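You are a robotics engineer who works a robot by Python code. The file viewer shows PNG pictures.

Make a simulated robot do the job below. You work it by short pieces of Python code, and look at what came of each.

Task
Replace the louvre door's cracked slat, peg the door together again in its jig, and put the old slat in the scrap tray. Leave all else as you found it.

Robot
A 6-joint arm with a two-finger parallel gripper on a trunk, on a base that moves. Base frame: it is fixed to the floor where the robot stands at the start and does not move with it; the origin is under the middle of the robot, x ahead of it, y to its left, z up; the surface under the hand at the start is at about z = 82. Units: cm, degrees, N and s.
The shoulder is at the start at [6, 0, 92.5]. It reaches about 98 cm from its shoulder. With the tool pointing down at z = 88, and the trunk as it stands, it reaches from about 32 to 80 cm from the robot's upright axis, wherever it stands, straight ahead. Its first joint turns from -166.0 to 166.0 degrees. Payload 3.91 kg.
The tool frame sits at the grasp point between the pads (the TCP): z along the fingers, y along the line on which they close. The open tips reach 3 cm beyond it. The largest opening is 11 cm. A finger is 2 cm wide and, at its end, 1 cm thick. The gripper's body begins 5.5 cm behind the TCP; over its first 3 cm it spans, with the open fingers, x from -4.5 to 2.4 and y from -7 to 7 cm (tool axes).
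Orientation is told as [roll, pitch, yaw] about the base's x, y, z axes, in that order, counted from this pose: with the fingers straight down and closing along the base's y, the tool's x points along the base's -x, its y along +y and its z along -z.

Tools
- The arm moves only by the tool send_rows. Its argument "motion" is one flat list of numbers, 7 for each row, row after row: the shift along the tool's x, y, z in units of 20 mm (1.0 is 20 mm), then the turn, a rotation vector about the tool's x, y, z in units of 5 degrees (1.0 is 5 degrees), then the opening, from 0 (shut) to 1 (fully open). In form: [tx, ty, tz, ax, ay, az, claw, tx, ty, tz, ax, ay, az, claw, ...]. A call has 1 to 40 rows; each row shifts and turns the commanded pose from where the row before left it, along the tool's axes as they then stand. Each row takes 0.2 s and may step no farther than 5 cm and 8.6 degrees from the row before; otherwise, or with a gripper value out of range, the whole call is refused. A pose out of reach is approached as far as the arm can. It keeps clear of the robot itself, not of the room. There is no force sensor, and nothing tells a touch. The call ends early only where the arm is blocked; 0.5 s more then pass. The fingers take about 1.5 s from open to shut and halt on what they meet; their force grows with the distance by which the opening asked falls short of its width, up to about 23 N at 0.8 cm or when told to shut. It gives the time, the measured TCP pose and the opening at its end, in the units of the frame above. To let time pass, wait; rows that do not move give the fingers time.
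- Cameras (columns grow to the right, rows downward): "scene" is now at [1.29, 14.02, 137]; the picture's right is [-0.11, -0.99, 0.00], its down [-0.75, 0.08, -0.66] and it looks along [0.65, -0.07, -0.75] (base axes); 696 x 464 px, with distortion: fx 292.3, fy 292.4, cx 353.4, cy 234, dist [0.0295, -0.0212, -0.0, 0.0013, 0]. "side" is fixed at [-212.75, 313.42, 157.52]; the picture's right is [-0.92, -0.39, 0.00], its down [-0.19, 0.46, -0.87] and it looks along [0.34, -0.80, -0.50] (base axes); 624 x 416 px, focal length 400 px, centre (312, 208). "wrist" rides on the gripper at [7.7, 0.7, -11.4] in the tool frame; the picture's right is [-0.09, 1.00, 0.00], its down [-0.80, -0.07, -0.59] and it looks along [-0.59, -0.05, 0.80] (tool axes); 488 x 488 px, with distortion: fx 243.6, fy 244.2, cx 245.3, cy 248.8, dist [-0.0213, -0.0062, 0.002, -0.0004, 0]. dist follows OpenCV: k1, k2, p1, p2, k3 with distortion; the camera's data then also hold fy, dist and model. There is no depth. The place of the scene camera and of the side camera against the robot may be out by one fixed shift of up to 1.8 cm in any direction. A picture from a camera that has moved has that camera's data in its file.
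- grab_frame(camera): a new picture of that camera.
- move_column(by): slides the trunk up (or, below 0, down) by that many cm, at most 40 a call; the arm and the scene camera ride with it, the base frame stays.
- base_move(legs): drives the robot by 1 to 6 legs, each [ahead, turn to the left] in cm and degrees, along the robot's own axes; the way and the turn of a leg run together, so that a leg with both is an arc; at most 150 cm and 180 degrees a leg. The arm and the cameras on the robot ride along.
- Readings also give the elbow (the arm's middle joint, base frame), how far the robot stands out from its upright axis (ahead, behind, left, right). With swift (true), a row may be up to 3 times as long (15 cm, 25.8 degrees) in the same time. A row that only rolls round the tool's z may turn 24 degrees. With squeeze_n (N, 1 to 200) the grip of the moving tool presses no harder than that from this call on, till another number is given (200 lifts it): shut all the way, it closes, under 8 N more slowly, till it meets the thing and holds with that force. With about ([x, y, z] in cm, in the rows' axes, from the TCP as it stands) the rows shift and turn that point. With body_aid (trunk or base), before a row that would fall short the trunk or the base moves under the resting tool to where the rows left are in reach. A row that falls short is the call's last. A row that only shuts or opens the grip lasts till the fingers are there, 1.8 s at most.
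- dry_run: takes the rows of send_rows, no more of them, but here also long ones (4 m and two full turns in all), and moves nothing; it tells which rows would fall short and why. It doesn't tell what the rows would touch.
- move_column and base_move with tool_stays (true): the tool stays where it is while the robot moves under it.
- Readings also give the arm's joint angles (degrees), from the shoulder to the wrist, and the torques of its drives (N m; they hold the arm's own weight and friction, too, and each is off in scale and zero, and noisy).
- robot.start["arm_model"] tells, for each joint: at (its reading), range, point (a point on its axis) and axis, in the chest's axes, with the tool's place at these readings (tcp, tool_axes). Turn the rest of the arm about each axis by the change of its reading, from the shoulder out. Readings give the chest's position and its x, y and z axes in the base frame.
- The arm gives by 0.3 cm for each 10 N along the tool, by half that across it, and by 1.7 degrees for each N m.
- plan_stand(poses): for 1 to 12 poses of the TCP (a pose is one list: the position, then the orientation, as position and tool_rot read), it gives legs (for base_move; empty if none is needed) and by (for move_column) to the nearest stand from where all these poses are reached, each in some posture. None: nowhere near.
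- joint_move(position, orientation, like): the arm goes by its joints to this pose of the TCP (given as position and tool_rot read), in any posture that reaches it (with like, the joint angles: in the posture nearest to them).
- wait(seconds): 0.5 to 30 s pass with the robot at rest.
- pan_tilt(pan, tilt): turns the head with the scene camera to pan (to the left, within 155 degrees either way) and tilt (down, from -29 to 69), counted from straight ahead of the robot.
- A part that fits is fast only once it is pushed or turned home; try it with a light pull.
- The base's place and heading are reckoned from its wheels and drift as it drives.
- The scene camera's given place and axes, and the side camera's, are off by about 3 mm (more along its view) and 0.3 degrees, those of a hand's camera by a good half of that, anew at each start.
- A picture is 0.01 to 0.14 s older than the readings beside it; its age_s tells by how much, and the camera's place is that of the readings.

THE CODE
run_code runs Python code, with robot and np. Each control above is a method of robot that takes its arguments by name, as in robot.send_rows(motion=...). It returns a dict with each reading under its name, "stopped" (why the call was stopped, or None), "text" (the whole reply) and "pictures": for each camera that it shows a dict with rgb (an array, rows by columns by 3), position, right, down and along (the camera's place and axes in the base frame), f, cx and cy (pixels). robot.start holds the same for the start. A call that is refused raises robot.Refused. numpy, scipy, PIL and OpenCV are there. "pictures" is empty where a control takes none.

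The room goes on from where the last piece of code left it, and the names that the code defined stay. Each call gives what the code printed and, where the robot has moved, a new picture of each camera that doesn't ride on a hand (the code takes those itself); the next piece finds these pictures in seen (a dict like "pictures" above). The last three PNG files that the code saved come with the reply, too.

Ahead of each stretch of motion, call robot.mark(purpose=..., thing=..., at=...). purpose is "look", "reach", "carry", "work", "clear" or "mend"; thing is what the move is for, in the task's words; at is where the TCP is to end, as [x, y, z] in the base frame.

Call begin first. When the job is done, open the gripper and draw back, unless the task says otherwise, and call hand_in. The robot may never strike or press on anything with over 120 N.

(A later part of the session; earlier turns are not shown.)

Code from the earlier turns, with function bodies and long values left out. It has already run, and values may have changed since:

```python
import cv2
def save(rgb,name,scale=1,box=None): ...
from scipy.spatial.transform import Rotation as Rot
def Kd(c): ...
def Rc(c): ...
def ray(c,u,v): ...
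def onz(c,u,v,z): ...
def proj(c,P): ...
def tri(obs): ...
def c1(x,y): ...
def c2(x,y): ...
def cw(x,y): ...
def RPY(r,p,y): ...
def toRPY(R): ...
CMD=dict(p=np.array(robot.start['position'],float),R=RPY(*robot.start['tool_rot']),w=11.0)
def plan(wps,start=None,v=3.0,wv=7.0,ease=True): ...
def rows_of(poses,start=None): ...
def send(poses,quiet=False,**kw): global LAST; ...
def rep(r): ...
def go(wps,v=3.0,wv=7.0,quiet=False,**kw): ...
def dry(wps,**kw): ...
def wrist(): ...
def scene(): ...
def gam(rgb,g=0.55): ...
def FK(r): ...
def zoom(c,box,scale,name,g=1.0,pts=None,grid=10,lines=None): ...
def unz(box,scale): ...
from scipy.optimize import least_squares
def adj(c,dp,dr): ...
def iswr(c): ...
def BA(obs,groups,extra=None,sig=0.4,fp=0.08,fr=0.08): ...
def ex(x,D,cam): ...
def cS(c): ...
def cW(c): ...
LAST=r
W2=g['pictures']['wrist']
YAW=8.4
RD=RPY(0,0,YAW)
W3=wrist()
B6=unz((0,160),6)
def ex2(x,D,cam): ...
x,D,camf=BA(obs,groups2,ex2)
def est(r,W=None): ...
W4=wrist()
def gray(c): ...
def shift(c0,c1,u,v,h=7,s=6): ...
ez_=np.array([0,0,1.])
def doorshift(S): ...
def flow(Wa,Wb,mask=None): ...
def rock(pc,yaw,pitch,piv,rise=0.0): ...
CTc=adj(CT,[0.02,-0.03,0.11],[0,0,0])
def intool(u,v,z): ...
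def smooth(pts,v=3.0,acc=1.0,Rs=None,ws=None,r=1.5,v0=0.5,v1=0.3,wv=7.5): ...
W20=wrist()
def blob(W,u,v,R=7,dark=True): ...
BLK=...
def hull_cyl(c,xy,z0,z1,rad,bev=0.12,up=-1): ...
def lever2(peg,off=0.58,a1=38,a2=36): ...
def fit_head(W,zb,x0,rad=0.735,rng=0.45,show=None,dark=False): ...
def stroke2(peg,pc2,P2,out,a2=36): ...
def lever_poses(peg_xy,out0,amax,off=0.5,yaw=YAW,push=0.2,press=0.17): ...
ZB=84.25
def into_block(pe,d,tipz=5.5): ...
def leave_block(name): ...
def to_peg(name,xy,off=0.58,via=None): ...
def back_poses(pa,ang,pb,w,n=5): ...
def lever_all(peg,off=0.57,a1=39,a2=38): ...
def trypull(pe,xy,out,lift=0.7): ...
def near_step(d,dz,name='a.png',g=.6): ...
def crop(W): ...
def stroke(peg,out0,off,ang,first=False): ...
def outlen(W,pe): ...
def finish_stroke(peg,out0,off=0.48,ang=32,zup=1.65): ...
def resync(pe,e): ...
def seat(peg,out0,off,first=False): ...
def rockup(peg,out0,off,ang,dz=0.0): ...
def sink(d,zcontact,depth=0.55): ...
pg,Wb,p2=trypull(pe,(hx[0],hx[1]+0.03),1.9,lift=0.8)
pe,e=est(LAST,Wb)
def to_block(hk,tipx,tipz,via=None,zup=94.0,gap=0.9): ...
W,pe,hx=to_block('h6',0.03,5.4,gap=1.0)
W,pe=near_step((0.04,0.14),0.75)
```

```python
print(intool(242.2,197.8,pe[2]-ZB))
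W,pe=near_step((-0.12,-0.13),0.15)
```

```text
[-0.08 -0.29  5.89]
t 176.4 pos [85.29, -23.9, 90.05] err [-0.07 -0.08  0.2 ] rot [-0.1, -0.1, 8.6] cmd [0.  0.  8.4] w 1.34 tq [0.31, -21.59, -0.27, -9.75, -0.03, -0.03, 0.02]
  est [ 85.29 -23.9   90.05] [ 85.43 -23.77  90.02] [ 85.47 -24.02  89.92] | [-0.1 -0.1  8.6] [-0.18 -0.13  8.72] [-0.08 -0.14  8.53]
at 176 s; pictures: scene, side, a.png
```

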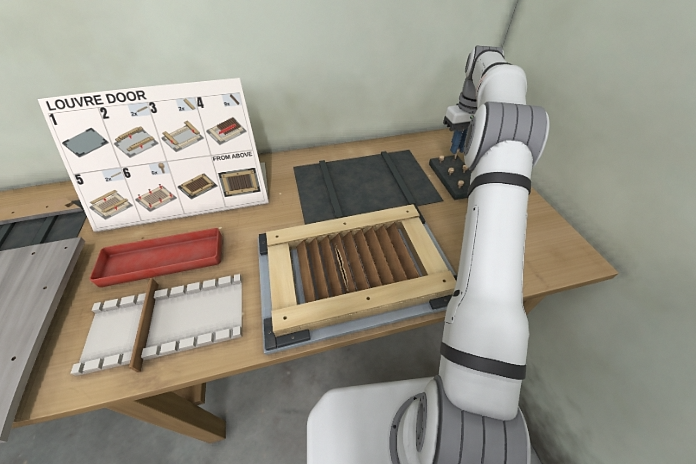

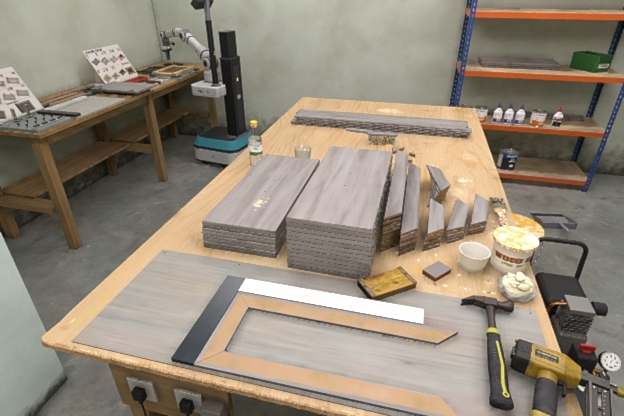

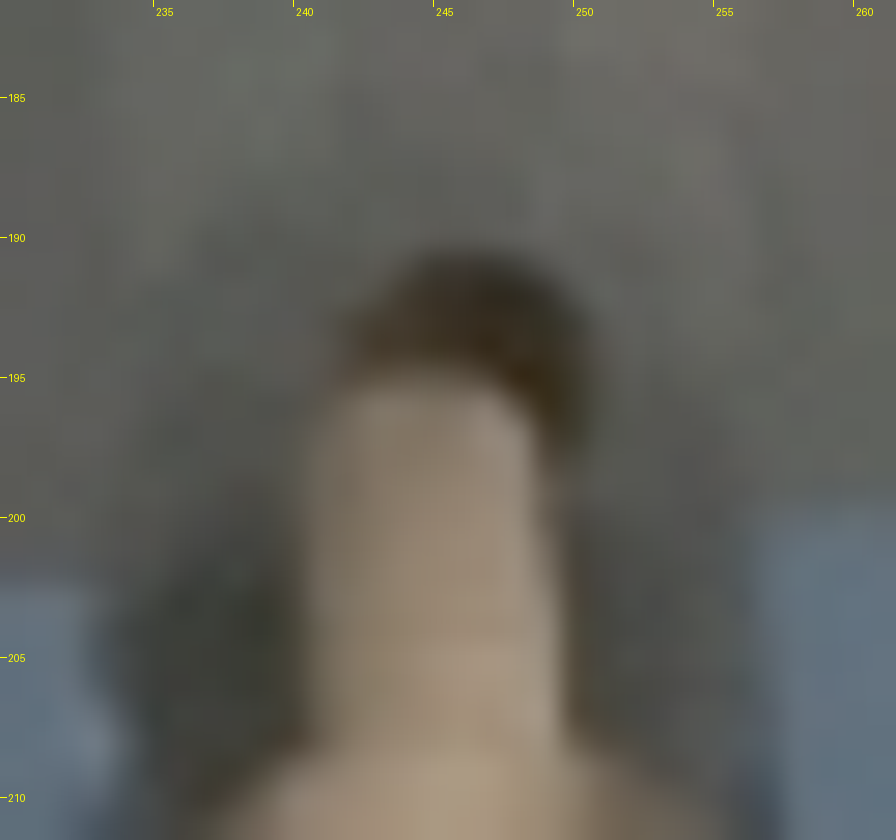

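```python
def slide_in(pe,d,zcontact,depth=0.6):
    gap=pe[2]-zcontact; q0=CMD['p'].copy(); q=q0+RD@[d[0],d[1],0]
    ps=[(q0+(q-q0)*0.3-(gap+0.02)*ez_,RD,0),(q0+(q-q0)*0.65-(gap+0.12)*ez_,RD,0),(q-(gap+0.25)*ez_,RD,0),(q-(gap+depth)*ez_,RD,0)]
    r=send(ps); W=wrist(); p2,_=est(r,W); zoom(W,(230,182,262,212),20,'b.png',g=.6,grid=5)
    ok=p2[2]<zcontact-0.3
    print('IN' if ok else 'NOT IN',p2[2]-zcontact); return ok
ok=slide_in(pe,(0.08,0.09),ZB+5.4)
if ok:
    go([(CMD['p']-0.95*ez_,RD,0,0.5)])
```

```text
t 177.5 pos [85.29, -23.77, 89.08] err [ 0.02 -0.02  0.18] rot [-0.1, -0.1, 8.6] cmd [0.  0.  8.4] w 1.34 tq [0.19, -21.72, -0.41, -10.05, -0.05, 0.0, 0.05]
  est [ 85.29 -23.77  89.08] [ 85.4  -23.76  89.12] [ 85.41 -23.76  89.09] | [-0.1 -0.1  8.6] [-0.23 -0.22  8.62] [-0.03 -0.04  8.58]
IN -0.5561014852356578
t 178.2 pos [85.39, -23.76, 88.28] err [ 0.12 -0.01  0.33] rot [-0.1, -0.1, 8.6] cmd [0.  0.  8.4] w 1.34 tq [0.44, -21.06, -0.2, -9.76, 0.0, -0.1, 0.03]
at 178 s; pictures: scene, side, b.png
```

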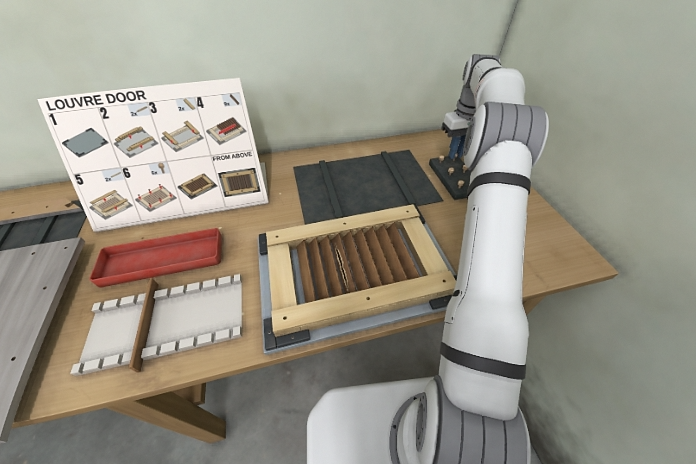

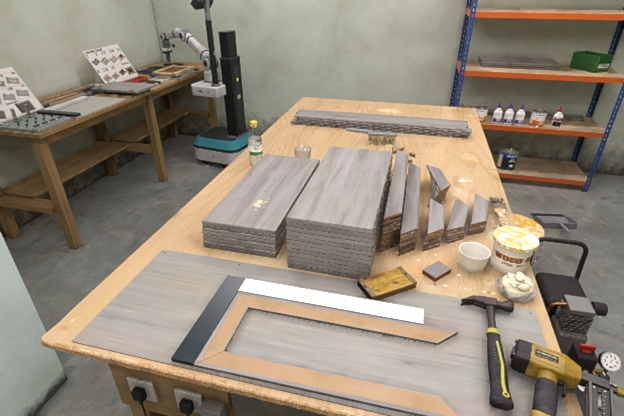

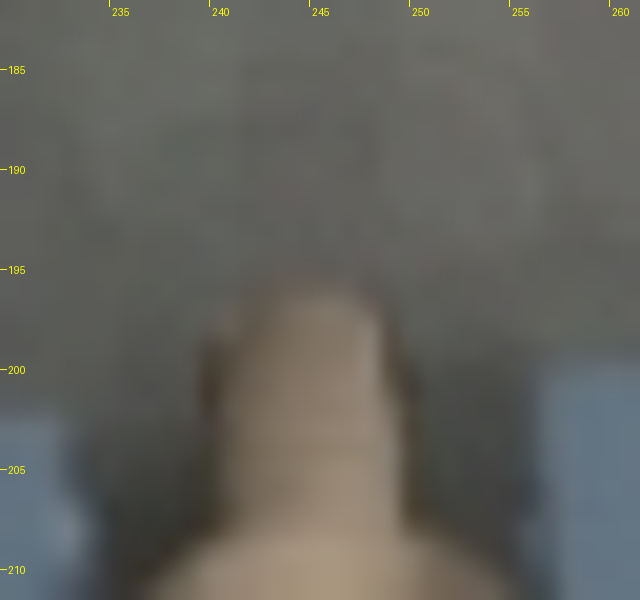

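```python
zoom(W3,(225,215,275,250),16,'a.png',g=.5,grid=5)
zoom(W2,(245,205,295,240),16,'b.png',g=.5,grid=5)
zoom(W3,(0,160,110,200),13,'c.png',g=.8,grid=5)
```

```text
at 178 s; pictures: a.png, b.png, c.png
```

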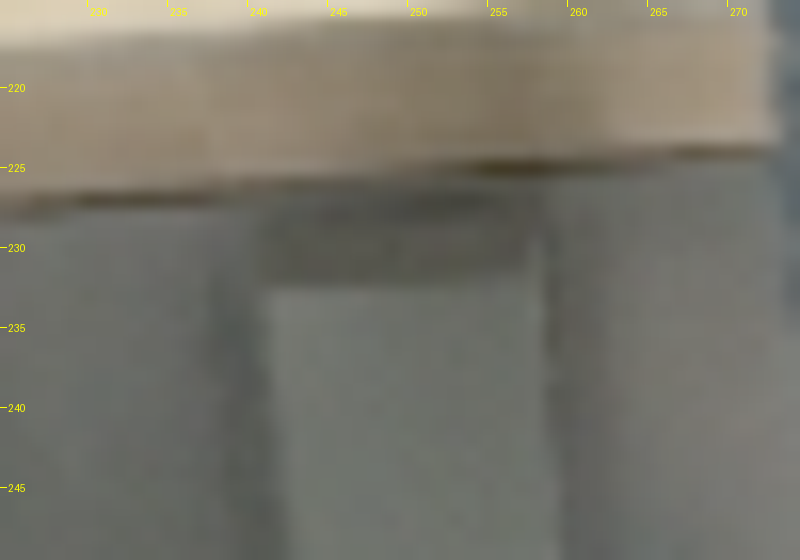

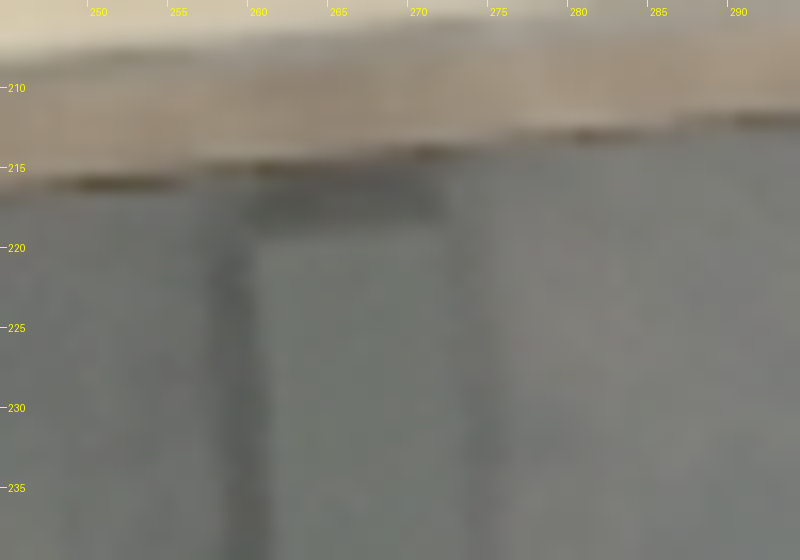

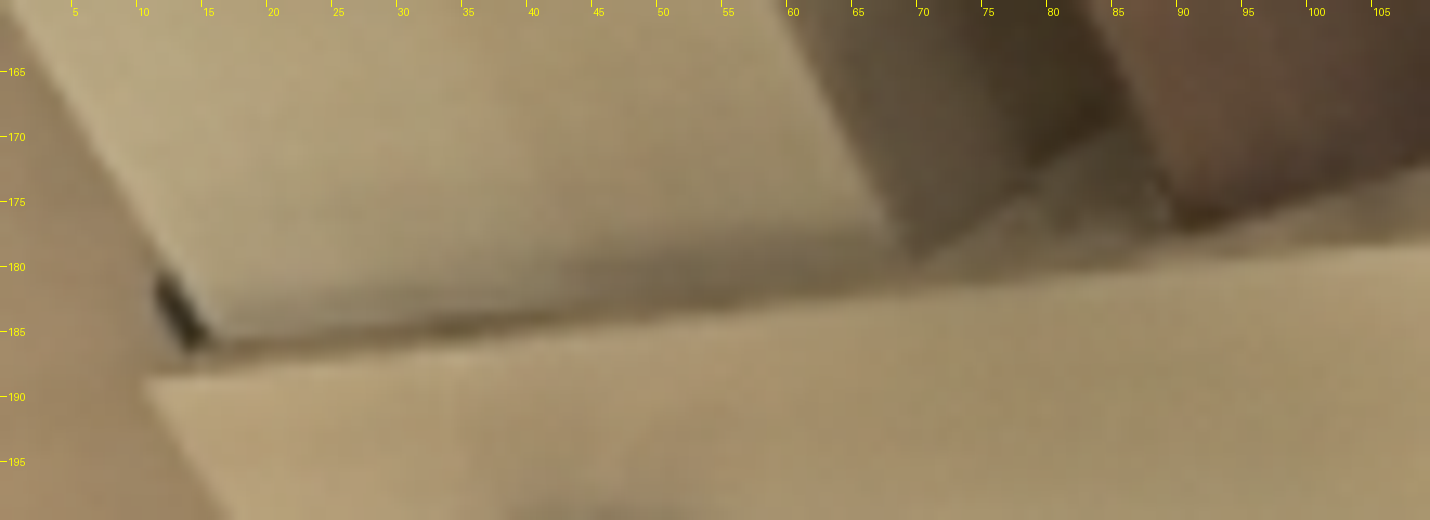

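```python
c3=camf(x,W3) if False else cW(W3)
top=onz(c3,10.3,188.8,86.5)
for t in (0.4,0.5,0.6): print(t,proj(c3,top-[0,0,t]),proj(c3,onz(c3,40,185.7,86.5)-[0,0,t]))
print('batL',tri([(cW(W3),241.2,232.5),(cW(W2),260.3,219.6)]),tri([(cW(W3),258.3,231.6),(cW(W2),272.5,218.6)]))
print('batR',tri([(cW(W3),71.2,245.6),(cW(W20),417.5,147.0)]), onz(cW(W3),71.2,245.6,83.0),onz(cW(W20),417.5,147.0,83.0),onz(cW(W20),439.5,146.0,83.0))
print('mat',onz(cW(W20),309.5,149.5,82.3),onz(cW(W2),*B6(475,433),82.3),onz(cW(W3),336.5,219.3,82.3))
# slats' upper ends at the far stile's inner face
Rd=Rot.from_euler('z',YAW,degrees=True).as_matrix(); O=np.array([50.35,10.35,0])
def dl(P): return Rd.T@(np.array(P)-O)
def onx(c,u,v,xd):
    r=Rd.T@ray(c,u,v); o=dl(c['position']); return o+r*(xd-o[0])/r[0]
print([dl(D[k]) for k in ('NL','NM','NR','FL','FM','FR','cFLi','cFRi')])
zoom(W4,(250,150,350,190),14,'a.png',g=.8,grid=5)
zoom(W4,(100,160,200,200),14,'b.png',g=.8,grid=5)
```

```text
0.4 [[ 14.07 186.78]] [[ 43.39 183.72]]
0.5 [[ 15.01 186.28]] [[ 44.23 183.22]]
0.6 [[ 15.94 185.78]] [[ 45.07 182.74]]
batL (array([66.69, 11.69, 82.26]), [array([0. , 0.1]), array([-0.1, -0. ])]) (array([66.4 , 13.47, 82.36]), [array([-0.,  0.]), array([-0.,  0.])])
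batR (array([69.27, -7.31, 82.14]), [array([-0.9, -2. ]), array([0.4, 3. ])]) [68.88 -6.58 83.  ] [68.87 -8.04 83.  ] [68.66 -6.35 83.  ]
mat [ 69.82 -16.13  82.3 ] [ 69.9  -16.19  82.3 ] [64.49 21.32 82.3 ]
[array([-10.02,  15.8 ,  87.28]), array([-10.06,   0.07,  87.28]), array([-10.07, -15.67,  87.28]), array([10.1 , 15.68, 87.28]), array([10.05, -0.06, 87.28]), array([  9.99, -15.85,  87.28]), array([ 8.16, 17.97, 86.5 ]), array([  8.01, -18.19,  86.5 ])]
at 178 s; pictures: a.png, b.png
```

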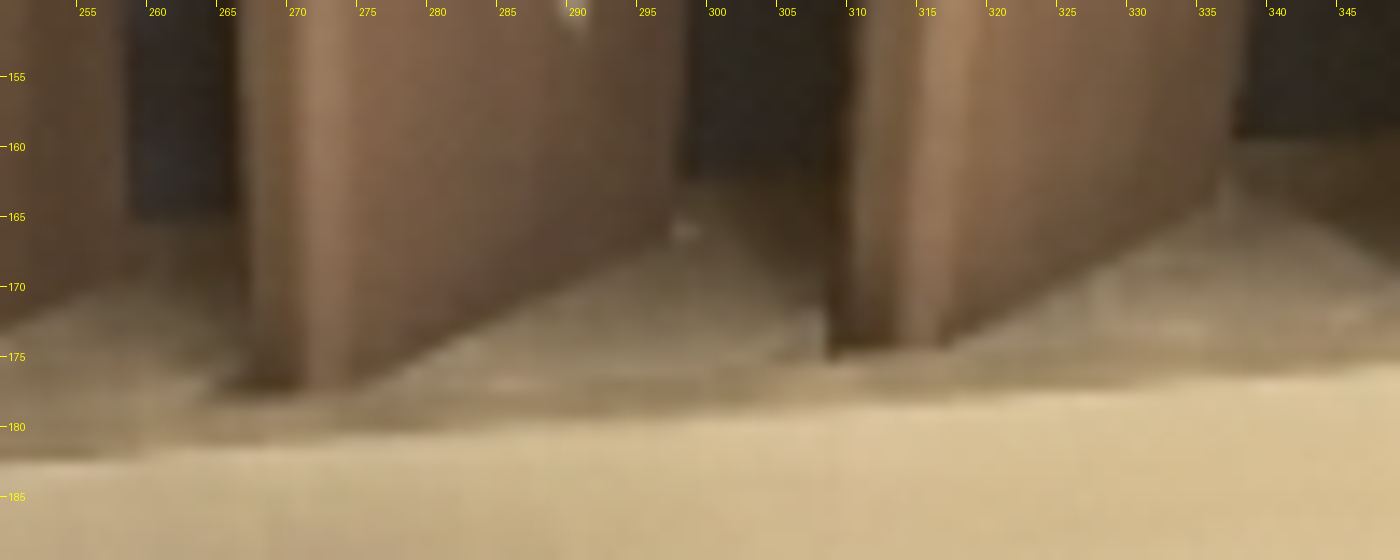

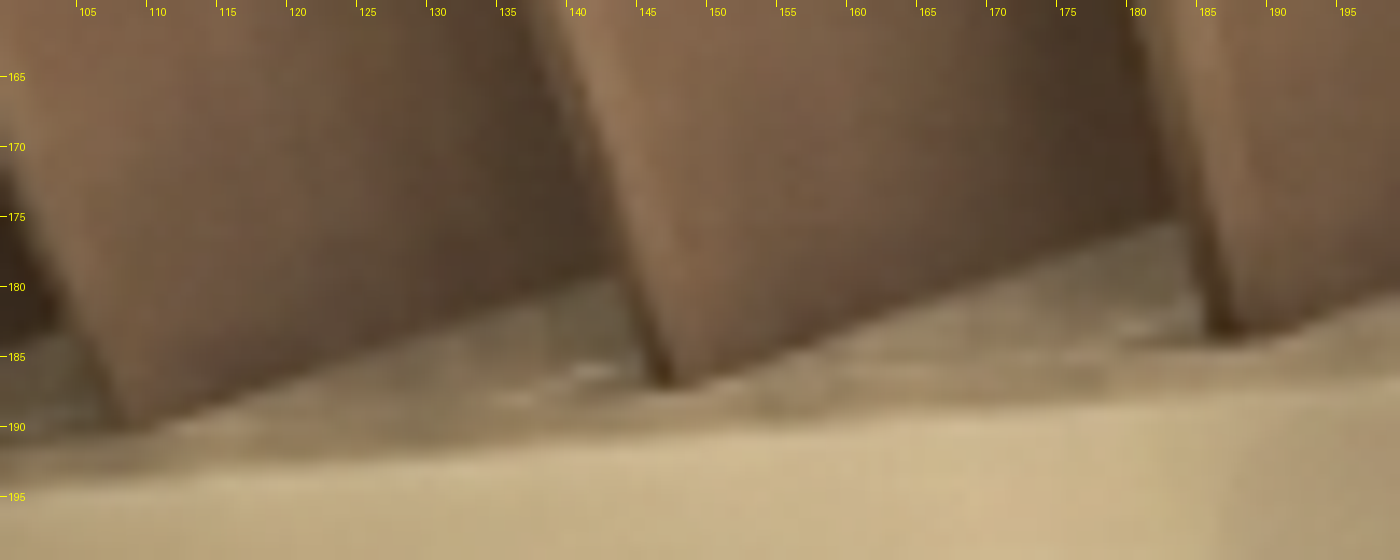

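```python
def DW(xd,yd,z): return O+Rd@np.array([xd,yd,0.])+z*ez_
RC=RPY(0,0,YAW+90)
CMD['p']=CMD['p']+[0.05,0,0.2]
leave_block('near middle peg')
robot.mark(purpose='reach',thing='far cap strip',at=[float(v) for v in DW(10.05,0,89.1)])
t=DW(10.05,0,0)
r=send(smooth([np.array([*CMD['p'][:2],92.6]),t+93.5*ez_,t+91.0*ez_],v=4,r=2.5,Rs=(RC,0.1,0.92),ws=(5.6,0.15,0.8),v1=0.2))
Wa=wrist(); pe,e=est(r,Wa)
save(Wa['rgb'][:300],'a.png',3)
```

```text
t 182.8 pos [60.07, 11.52, 90.97] err [-0.22 -0.3  -0.03] rot [0.2, 0.6, 98.4] cmd [ 0.   0.  98.4] w 5.57 tq [0.58, -11.56, -0.16, -9.1, 0.05, 0.01, 0.03]
  est [60.07 11.52 90.97] [60.15 11.61 90.94] [60.14 11.56 90.89] | [ 0.2  0.6 98.4] [ 0.14  0.42 98.5 ] [ 0.23  0.48 98.5 ]
at 183 s; pictures: scene, side, a.png
```

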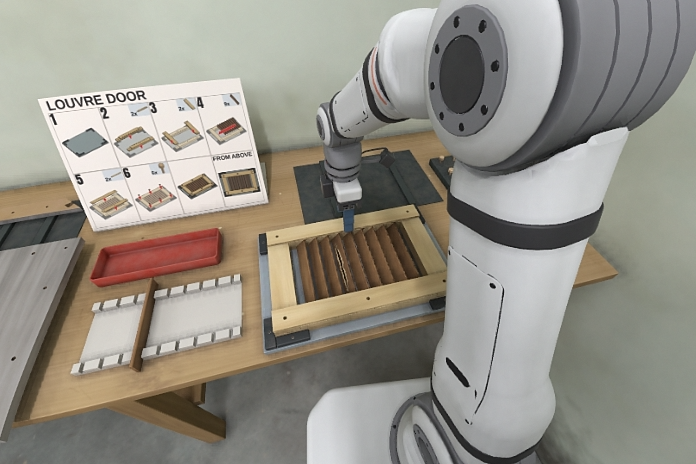

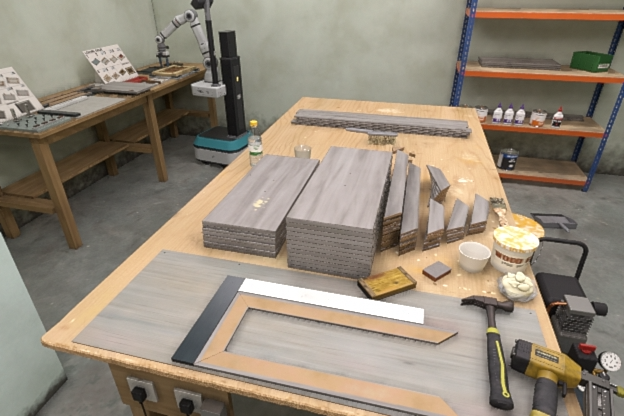

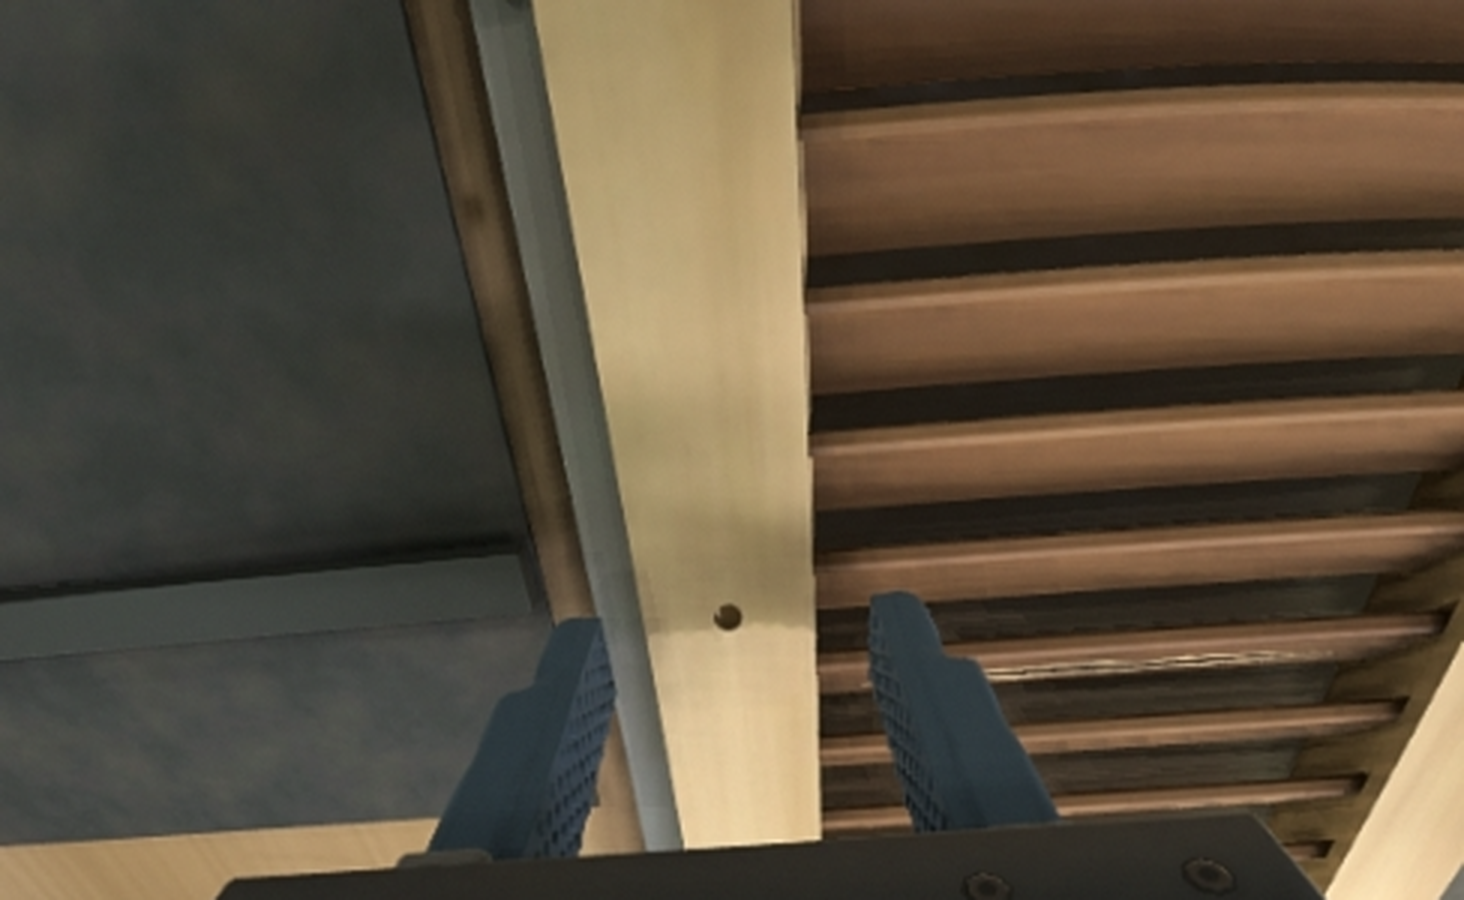

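```python
def edge_pts(W,p0,p1,half=5,n=40,sign=0,sm=0.6):
    """strongest edge across the pixel segment p0-p1"""
    g=cv2.GaussianBlur(np.asarray(W['rgb']).astype(np.float32),(0,0),sm)
    p0=np.array(p0,float);p1=np.array(p1,float); d=(p1-p0)/np.linalg.norm(p1-p0); nn=np.array([d[1],-d[0]])
    out=[]; rr=np.arange(-half,half+.01,0.1)
    for t in np.linspace(0,1,n):
        c=p0+(p1-p0)*t; acc=0
        for k in (-1,0,1):
            q=(c+k*d+rr[:,None]*nn).astype(np.float32); acc=acc+cv2.remap(g,q[None,:,0],q[None,:,1],cv2.INTER_CUBIC)[0]
        df=acc[6:]-acc[:-6]; s=np.linalg.norm(df,axis=1) if sign==0 else sign*df.sum(1)
        out.append(c+rr[3+np.argmax(s)]*nn)
    return np.array(out)
def line_tool(pts,z):
    P=np.array([intool(u,v,z) for u,v in pts])
    so=least_squares(lambda a:P[:,1]-a[0]-a[1]*P[:,0],[P[:,1].mean(),0],loss='cauchy',f_scale=.03)
    return so.x[0],np.degrees(np.arctan(so.x[1])),np.median(np.abs(so.fun))
def cap_in_tool(W,z,y0=0,x0=0.5,x1=9.5):
    res=[]
    for s_ in (-1,1):
        a,b=proj(CTc,[[x1,y0+s_*2.0,z],[x0,y0+s_*2.0,z]])
        res.append(line_tool(edge_pts(W,a,b,half=6),z))
    print('  edges',np.array(res))
    return (res[0][0]+res[1][0])/2,(res[0][1]+res[1][1])/2,res[1][0]-res[0][0]
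z=pe[2]-86.5
yc,ang,wd=cap_in_tool(Wa,z,y0=-0.2,x0=-3); print(yc,ang,wd)
b=blob(Wa,242.3,205.3); hx=intool(b[0],b[1],z); print(b,hx,pe+RPY(*e)@hx,dl(pe+RPY(*e)@hx))
zoom(Wa,(200,0,290,290),4,'a.png')
```

```text
edges [[-2.27 -0.09  0.01]
 [ 1.79 -0.31  0.02]]
-0.23682745485290835 -0.1980898693996829 4.058981291606534
[242.28 205.45   4.47] [ 0.   -0.25  4.44] [60.36 11.56 86.5 ] [10.08 -0.27 86.5 ]
at 183 s; pictures: a.png
```

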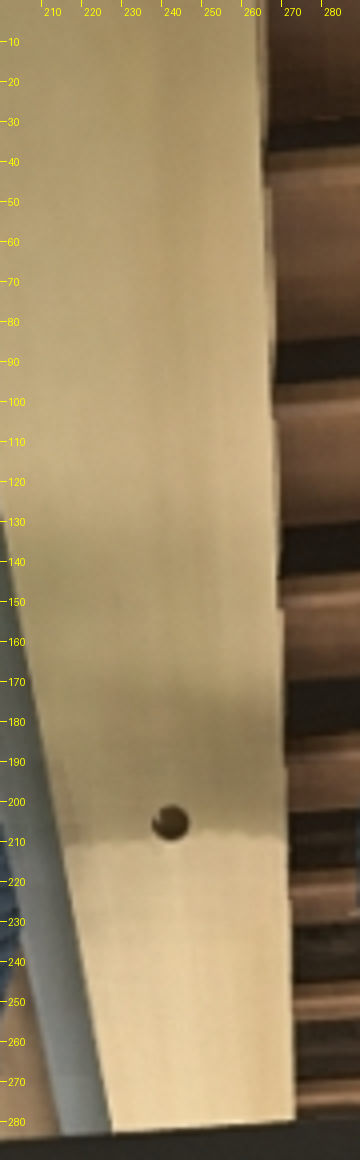

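```python
resync(pe,e)
t=pe+RPY(*e)@[0,-0.22,0]; Rg=RPY(0,0,98.6)
r=send([(np.array([t[0],t[1],zz]),Rg,5.2) for zz in (90.3,89.7,89.3,89.12)])
Wb=wrist(); pe,e=est(r,Wb)
print(cap_in_tool(Wb,pe[2]-86.5,x0=2))
save(Wb['rgb'][120:290,150:340],'a.png',5)
```

```text
t 184.0 pos [60.38, 11.89, 89.22] err [0.04 0.29 0.1 ] rot [0.0, 0.0, 98.6] cmd [ 0.   0.  98.6] w 5.19 tq [0.36, -11.18, -0.2, -8.73, 0.01, -0.1, 0.04]
  est [60.38 11.89 89.22] [60.41 11.91 89.18] [60.3  11.87 89.24] | [ 0.   0.  98.6] [-0.01 -0.   98.6 ] [ 0.08  0.1  98.49]
  edges [[-1.99 -0.18  0.01]
 [ 2.11 -0.29  0.02]]
(np.float64(0.06322052254010901), np.float64(-0.23436791106648075), np.float64(4.103542793475373))
at 184 s; pictures: scene, side, a.png
```

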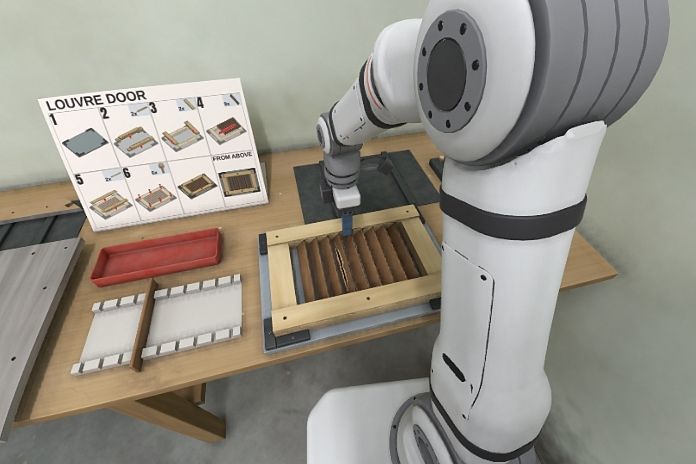

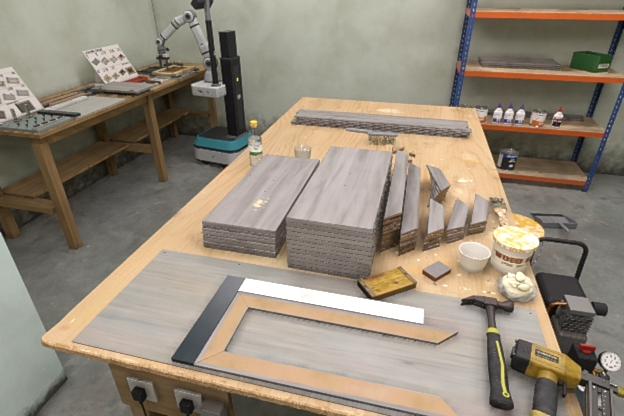

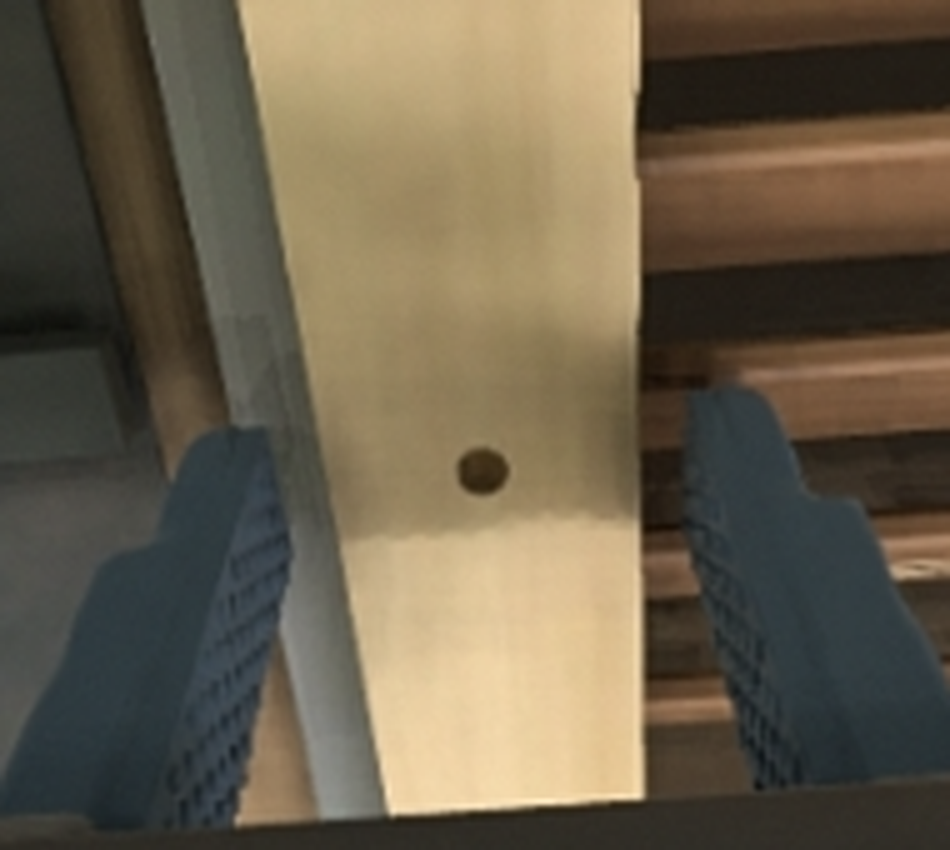

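```python
robot.mark(purpose='carry',thing='far cap strip',at=[float(v) for v in DW(28,-10,86.5)])
q=CMD['p']-0.04*ez_
r=send([(q,Rg,4.5),(q,Rg,0),(q+0.3*ez_,Rg,0),(q+0.75*ez_,Rg,0)])
Wc=wrist(); pe,e=est(r,Wc); Sc_=scene()
save(np.hstack([w_['rgb'][0:290,150:340] for w_ in (Wb,Wc)]),'a.png',3.6)
save(Sc_['rgb'][195:265,250:430],'b.png',7)
```

```text
t 186.0 pos [60.42, 11.68, 89.81] err [ 0.08  0.08 -0.02] rot [0.0, 0.0, 98.6] cmd [ 0.   0.  98.6] w 3.95 tq [0.17, -11.66, -0.57, -8.76, -0.12, 0.0, 0.07]
  est [60.42 11.68 89.81] [60.48 11.72 89.76] [60.44 11.71 89.78] | [ 0.   0.  98.6] [ 0.1  -0.07 98.64] [ 0.13  0.05 98.48]
at 186 s; pictures: scene, side, a.png, b.png
```

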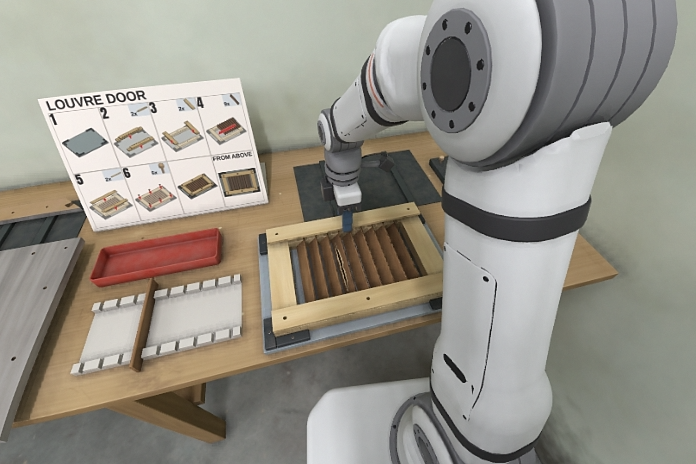

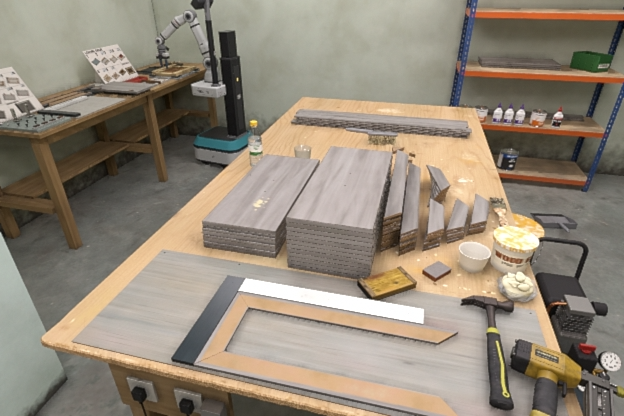

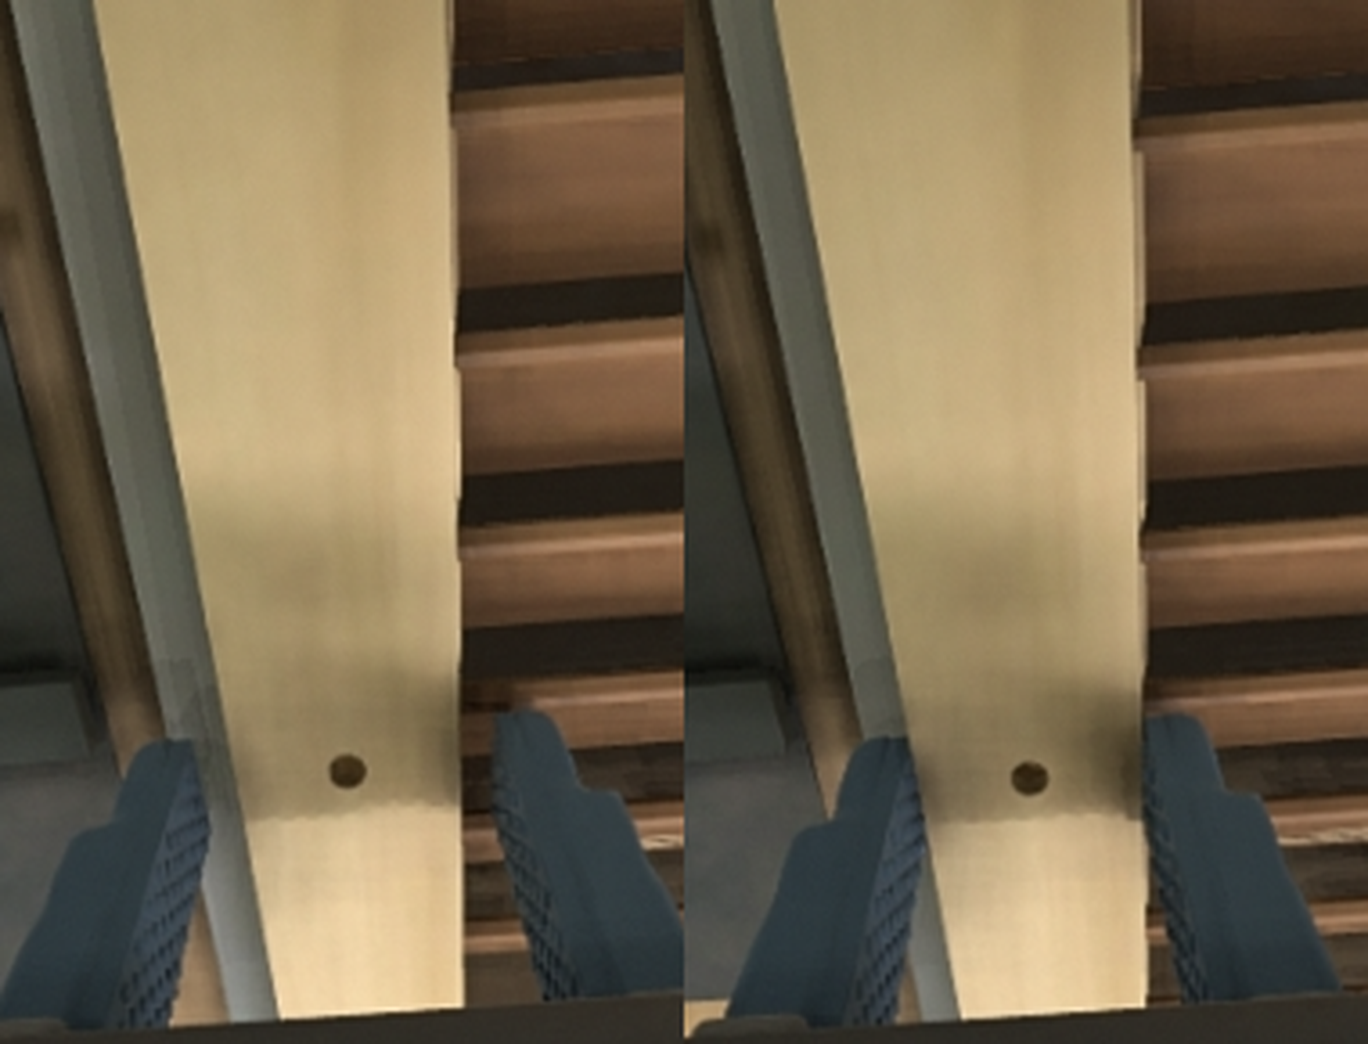

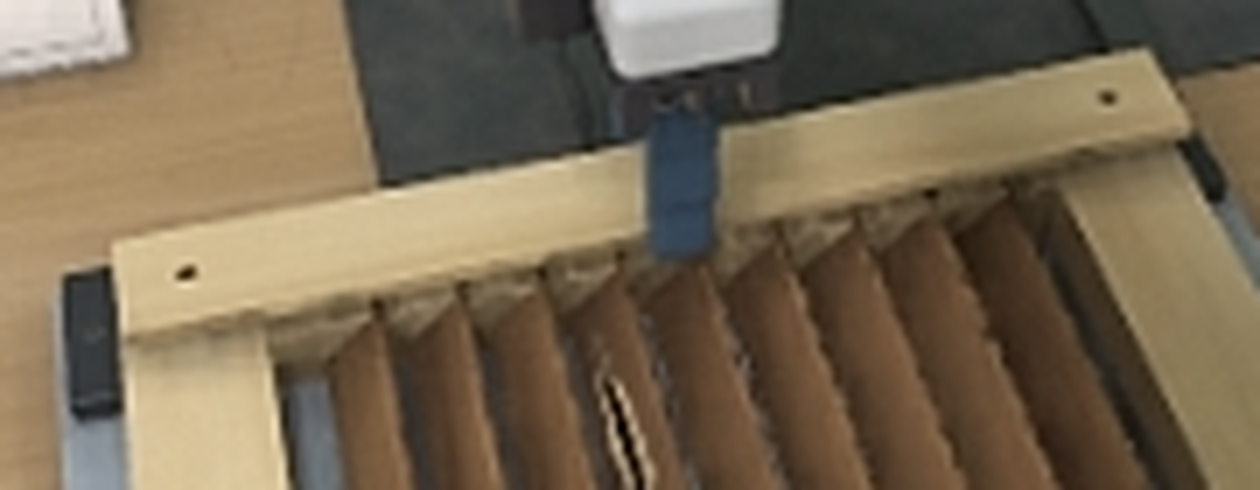

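```python
t=DW(28,-10,0); resync(pe,e)
r=send(smooth([np.array([*CMD['p'][:2],92.0]),t+91.5*ez_,t+87.3*ez_],v=3,r=2.0,Rs=(RC,),v1=0.25))
Wa=wrist(); pe,e=est(r,Wa); Sa=scene()
save(gam(Wa['rgb'][:300],.8),'a.png',2.5)
save(gam(Sa['rgb'][140:290,250:500],.8),'b.png',5)
```

```text
t 188.7 pos [79.4, 4.85, 87.28] err [-0.11  0.3  -0.02] rot [-0.3, 0.0, 98.5] cmd [ 0.   0.  98.4] w 3.95 tq [-0.07, -18.37, -0.29, -9.42, -0.01, -0.04, 0.1]
  est [79.4   4.85 87.28] [79.45  4.92 87.33] [79.41  4.85 87.24] | [-0.3  0.  98.5] [-0.31  0.02 98.7 ] [-0.13  0.11 98.55]
at 189 s; pictures: scene, side, a.png, b.png
```

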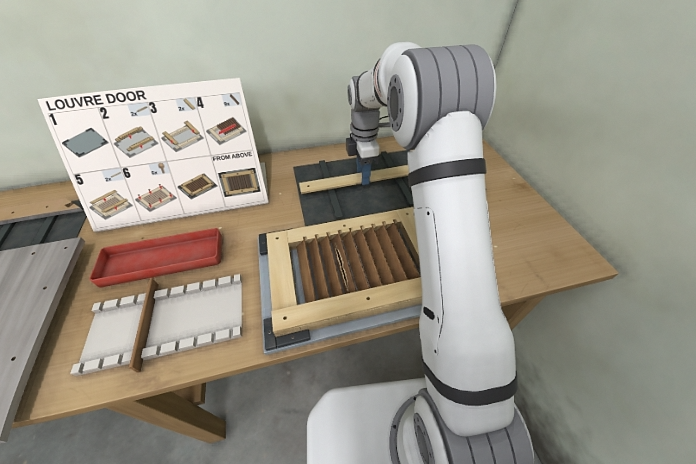

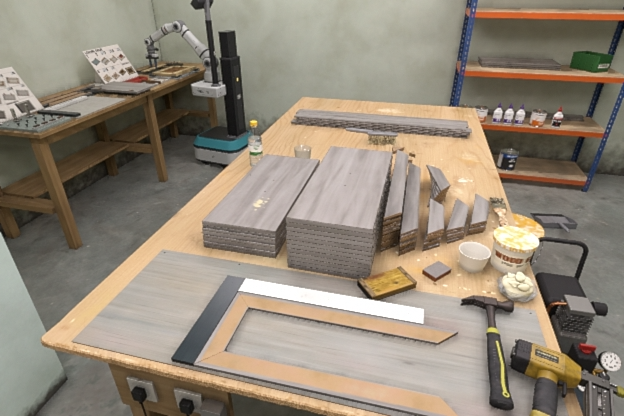

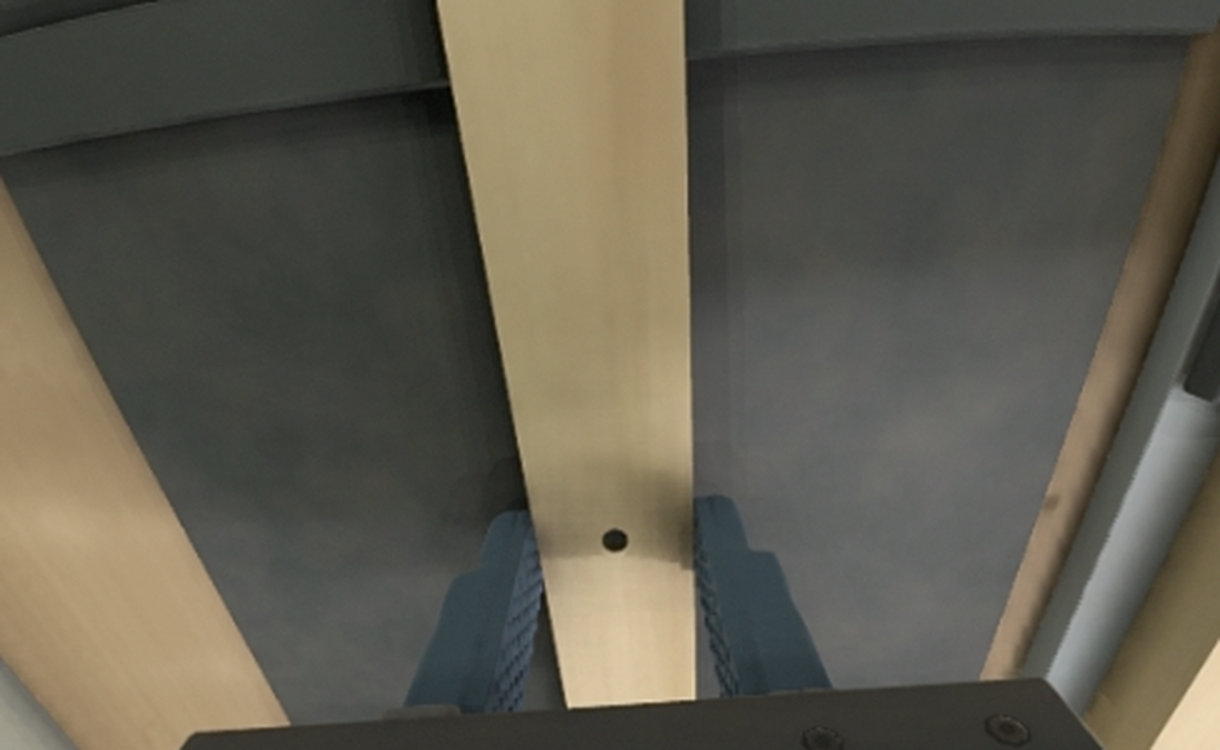

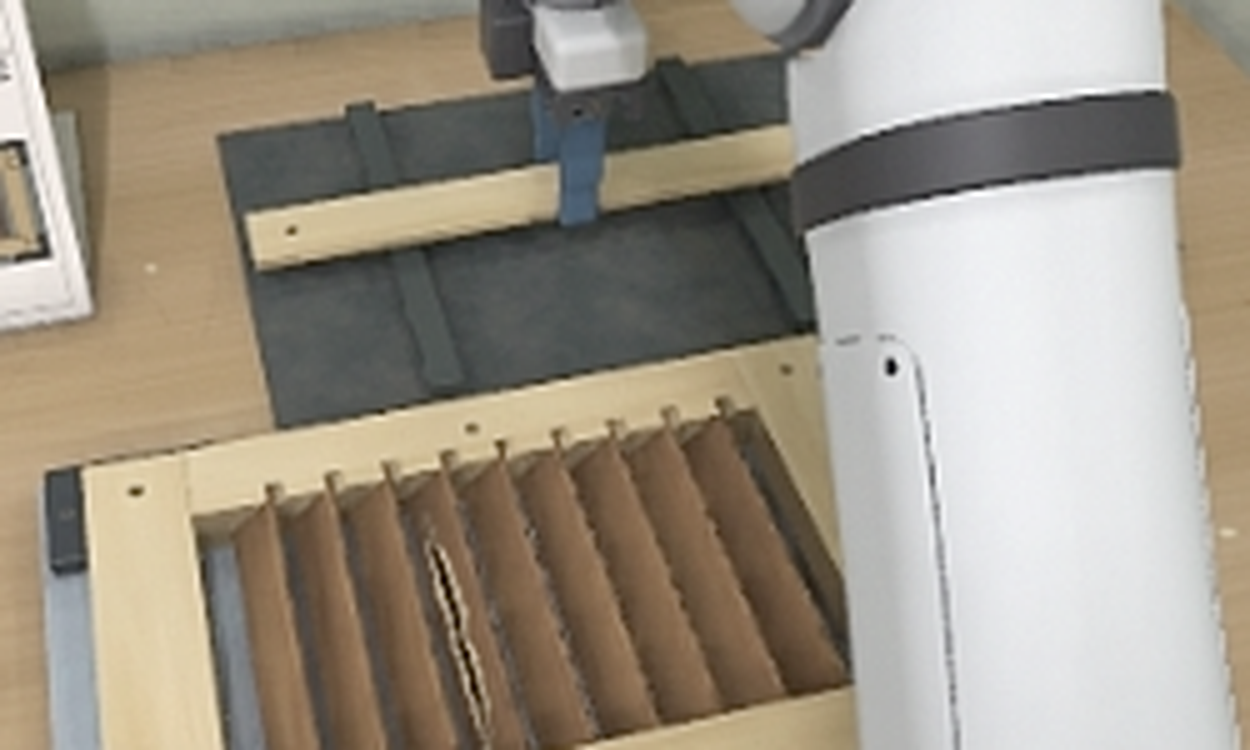

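```python
q=CMD['p'].copy()
r=send([(np.array([q[0],q[1],zz]),RC,0) for zz in (86.9,86.6,86.38)])
Wa=wrist(); pe,e=est(r,Wa); CAPF=(pe.copy(),e.copy())
robot.mark(purpose='clear',thing='far cap strip',at=[float(q[0]),float(q[1]),92.0])
send([(CMD['p'],RC,5.4)],quiet=True)
Wb=wrist()
robot.mark(purpose='reach',thing='near cap strip',at=[float(v) for v in DW(-10.0,0,89.1)])
t=DW(-10.0,0,0)
r=send(smooth([np.array([q[0],q[1],92.5]),t+93*ez_,t+91.0*ez_],v=4.2,r=2.5,v1=0.2))
Wc=wrist(); pe,e=est(r,Wc)
z=pe[2]-86.5
yc,ang,wd=cap_in_tool(Wc,z,x0=-3); print(yc,ang,wd)
b=blob(Wc,*proj(CTc,[0,yc,z])[0]); hx=intool(b[0],b[1],z); print(b,hx,dl(pe+RPY(*e)@hx))
save(Wc['rgb'][:300],'a.png',2.5)
save(np.hstack([w_['rgb'][0:290,150:340] for w_ in (Wa,Wb)]),'b.png',2.5)
```

```text
t 189.7 pos [79.39, 4.78, 86.44] err [-0.12  0.23  0.06] rot [-0.3, 0.0, 98.5] cmd [ 0.   0.  98.4] w 3.95 tq [0.26, -17.6, -0.21, -9.68, -0.05, -0.09, 0.05]
  est [79.39  4.78 86.44] [79.39  4.8  86.47] [79.38  4.73 86.51] | [-0.3  0.  98.5] [-0.31  0.02 98.6 ] [-0.22  0.06 98.59]
t 193.7 pos [40.34, 8.94, 90.84] err [-0.12  0.05 -0.16] rot [-0.3, 0.0, 98.5] cmd [ 0.   0.  98.4] w 5.46 tq [0.56, -2.88, -0.16, -8.27, 0.1, -0.1, 0.07]
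  est [40.34  8.94 90.84] [40.36  8.91 90.88] [40.24  8.87 90.82] | [-0.3  0.  98.5] [-0.32  0.   98.56] [-0.3   0.2  98.56]
  edges [[-2.13  0.41  0.  ]
 [ 1.86  0.4   0.01]]
-0.1373496402298766 0.40171791909257504 3.9868331902141723
[243.82 204.81   4.45] [ 0.09 -0.14  4.35] [-9.98 -0.06 86.5 ]
at 194 s; pictures: scene, side, a.png, b.png
```

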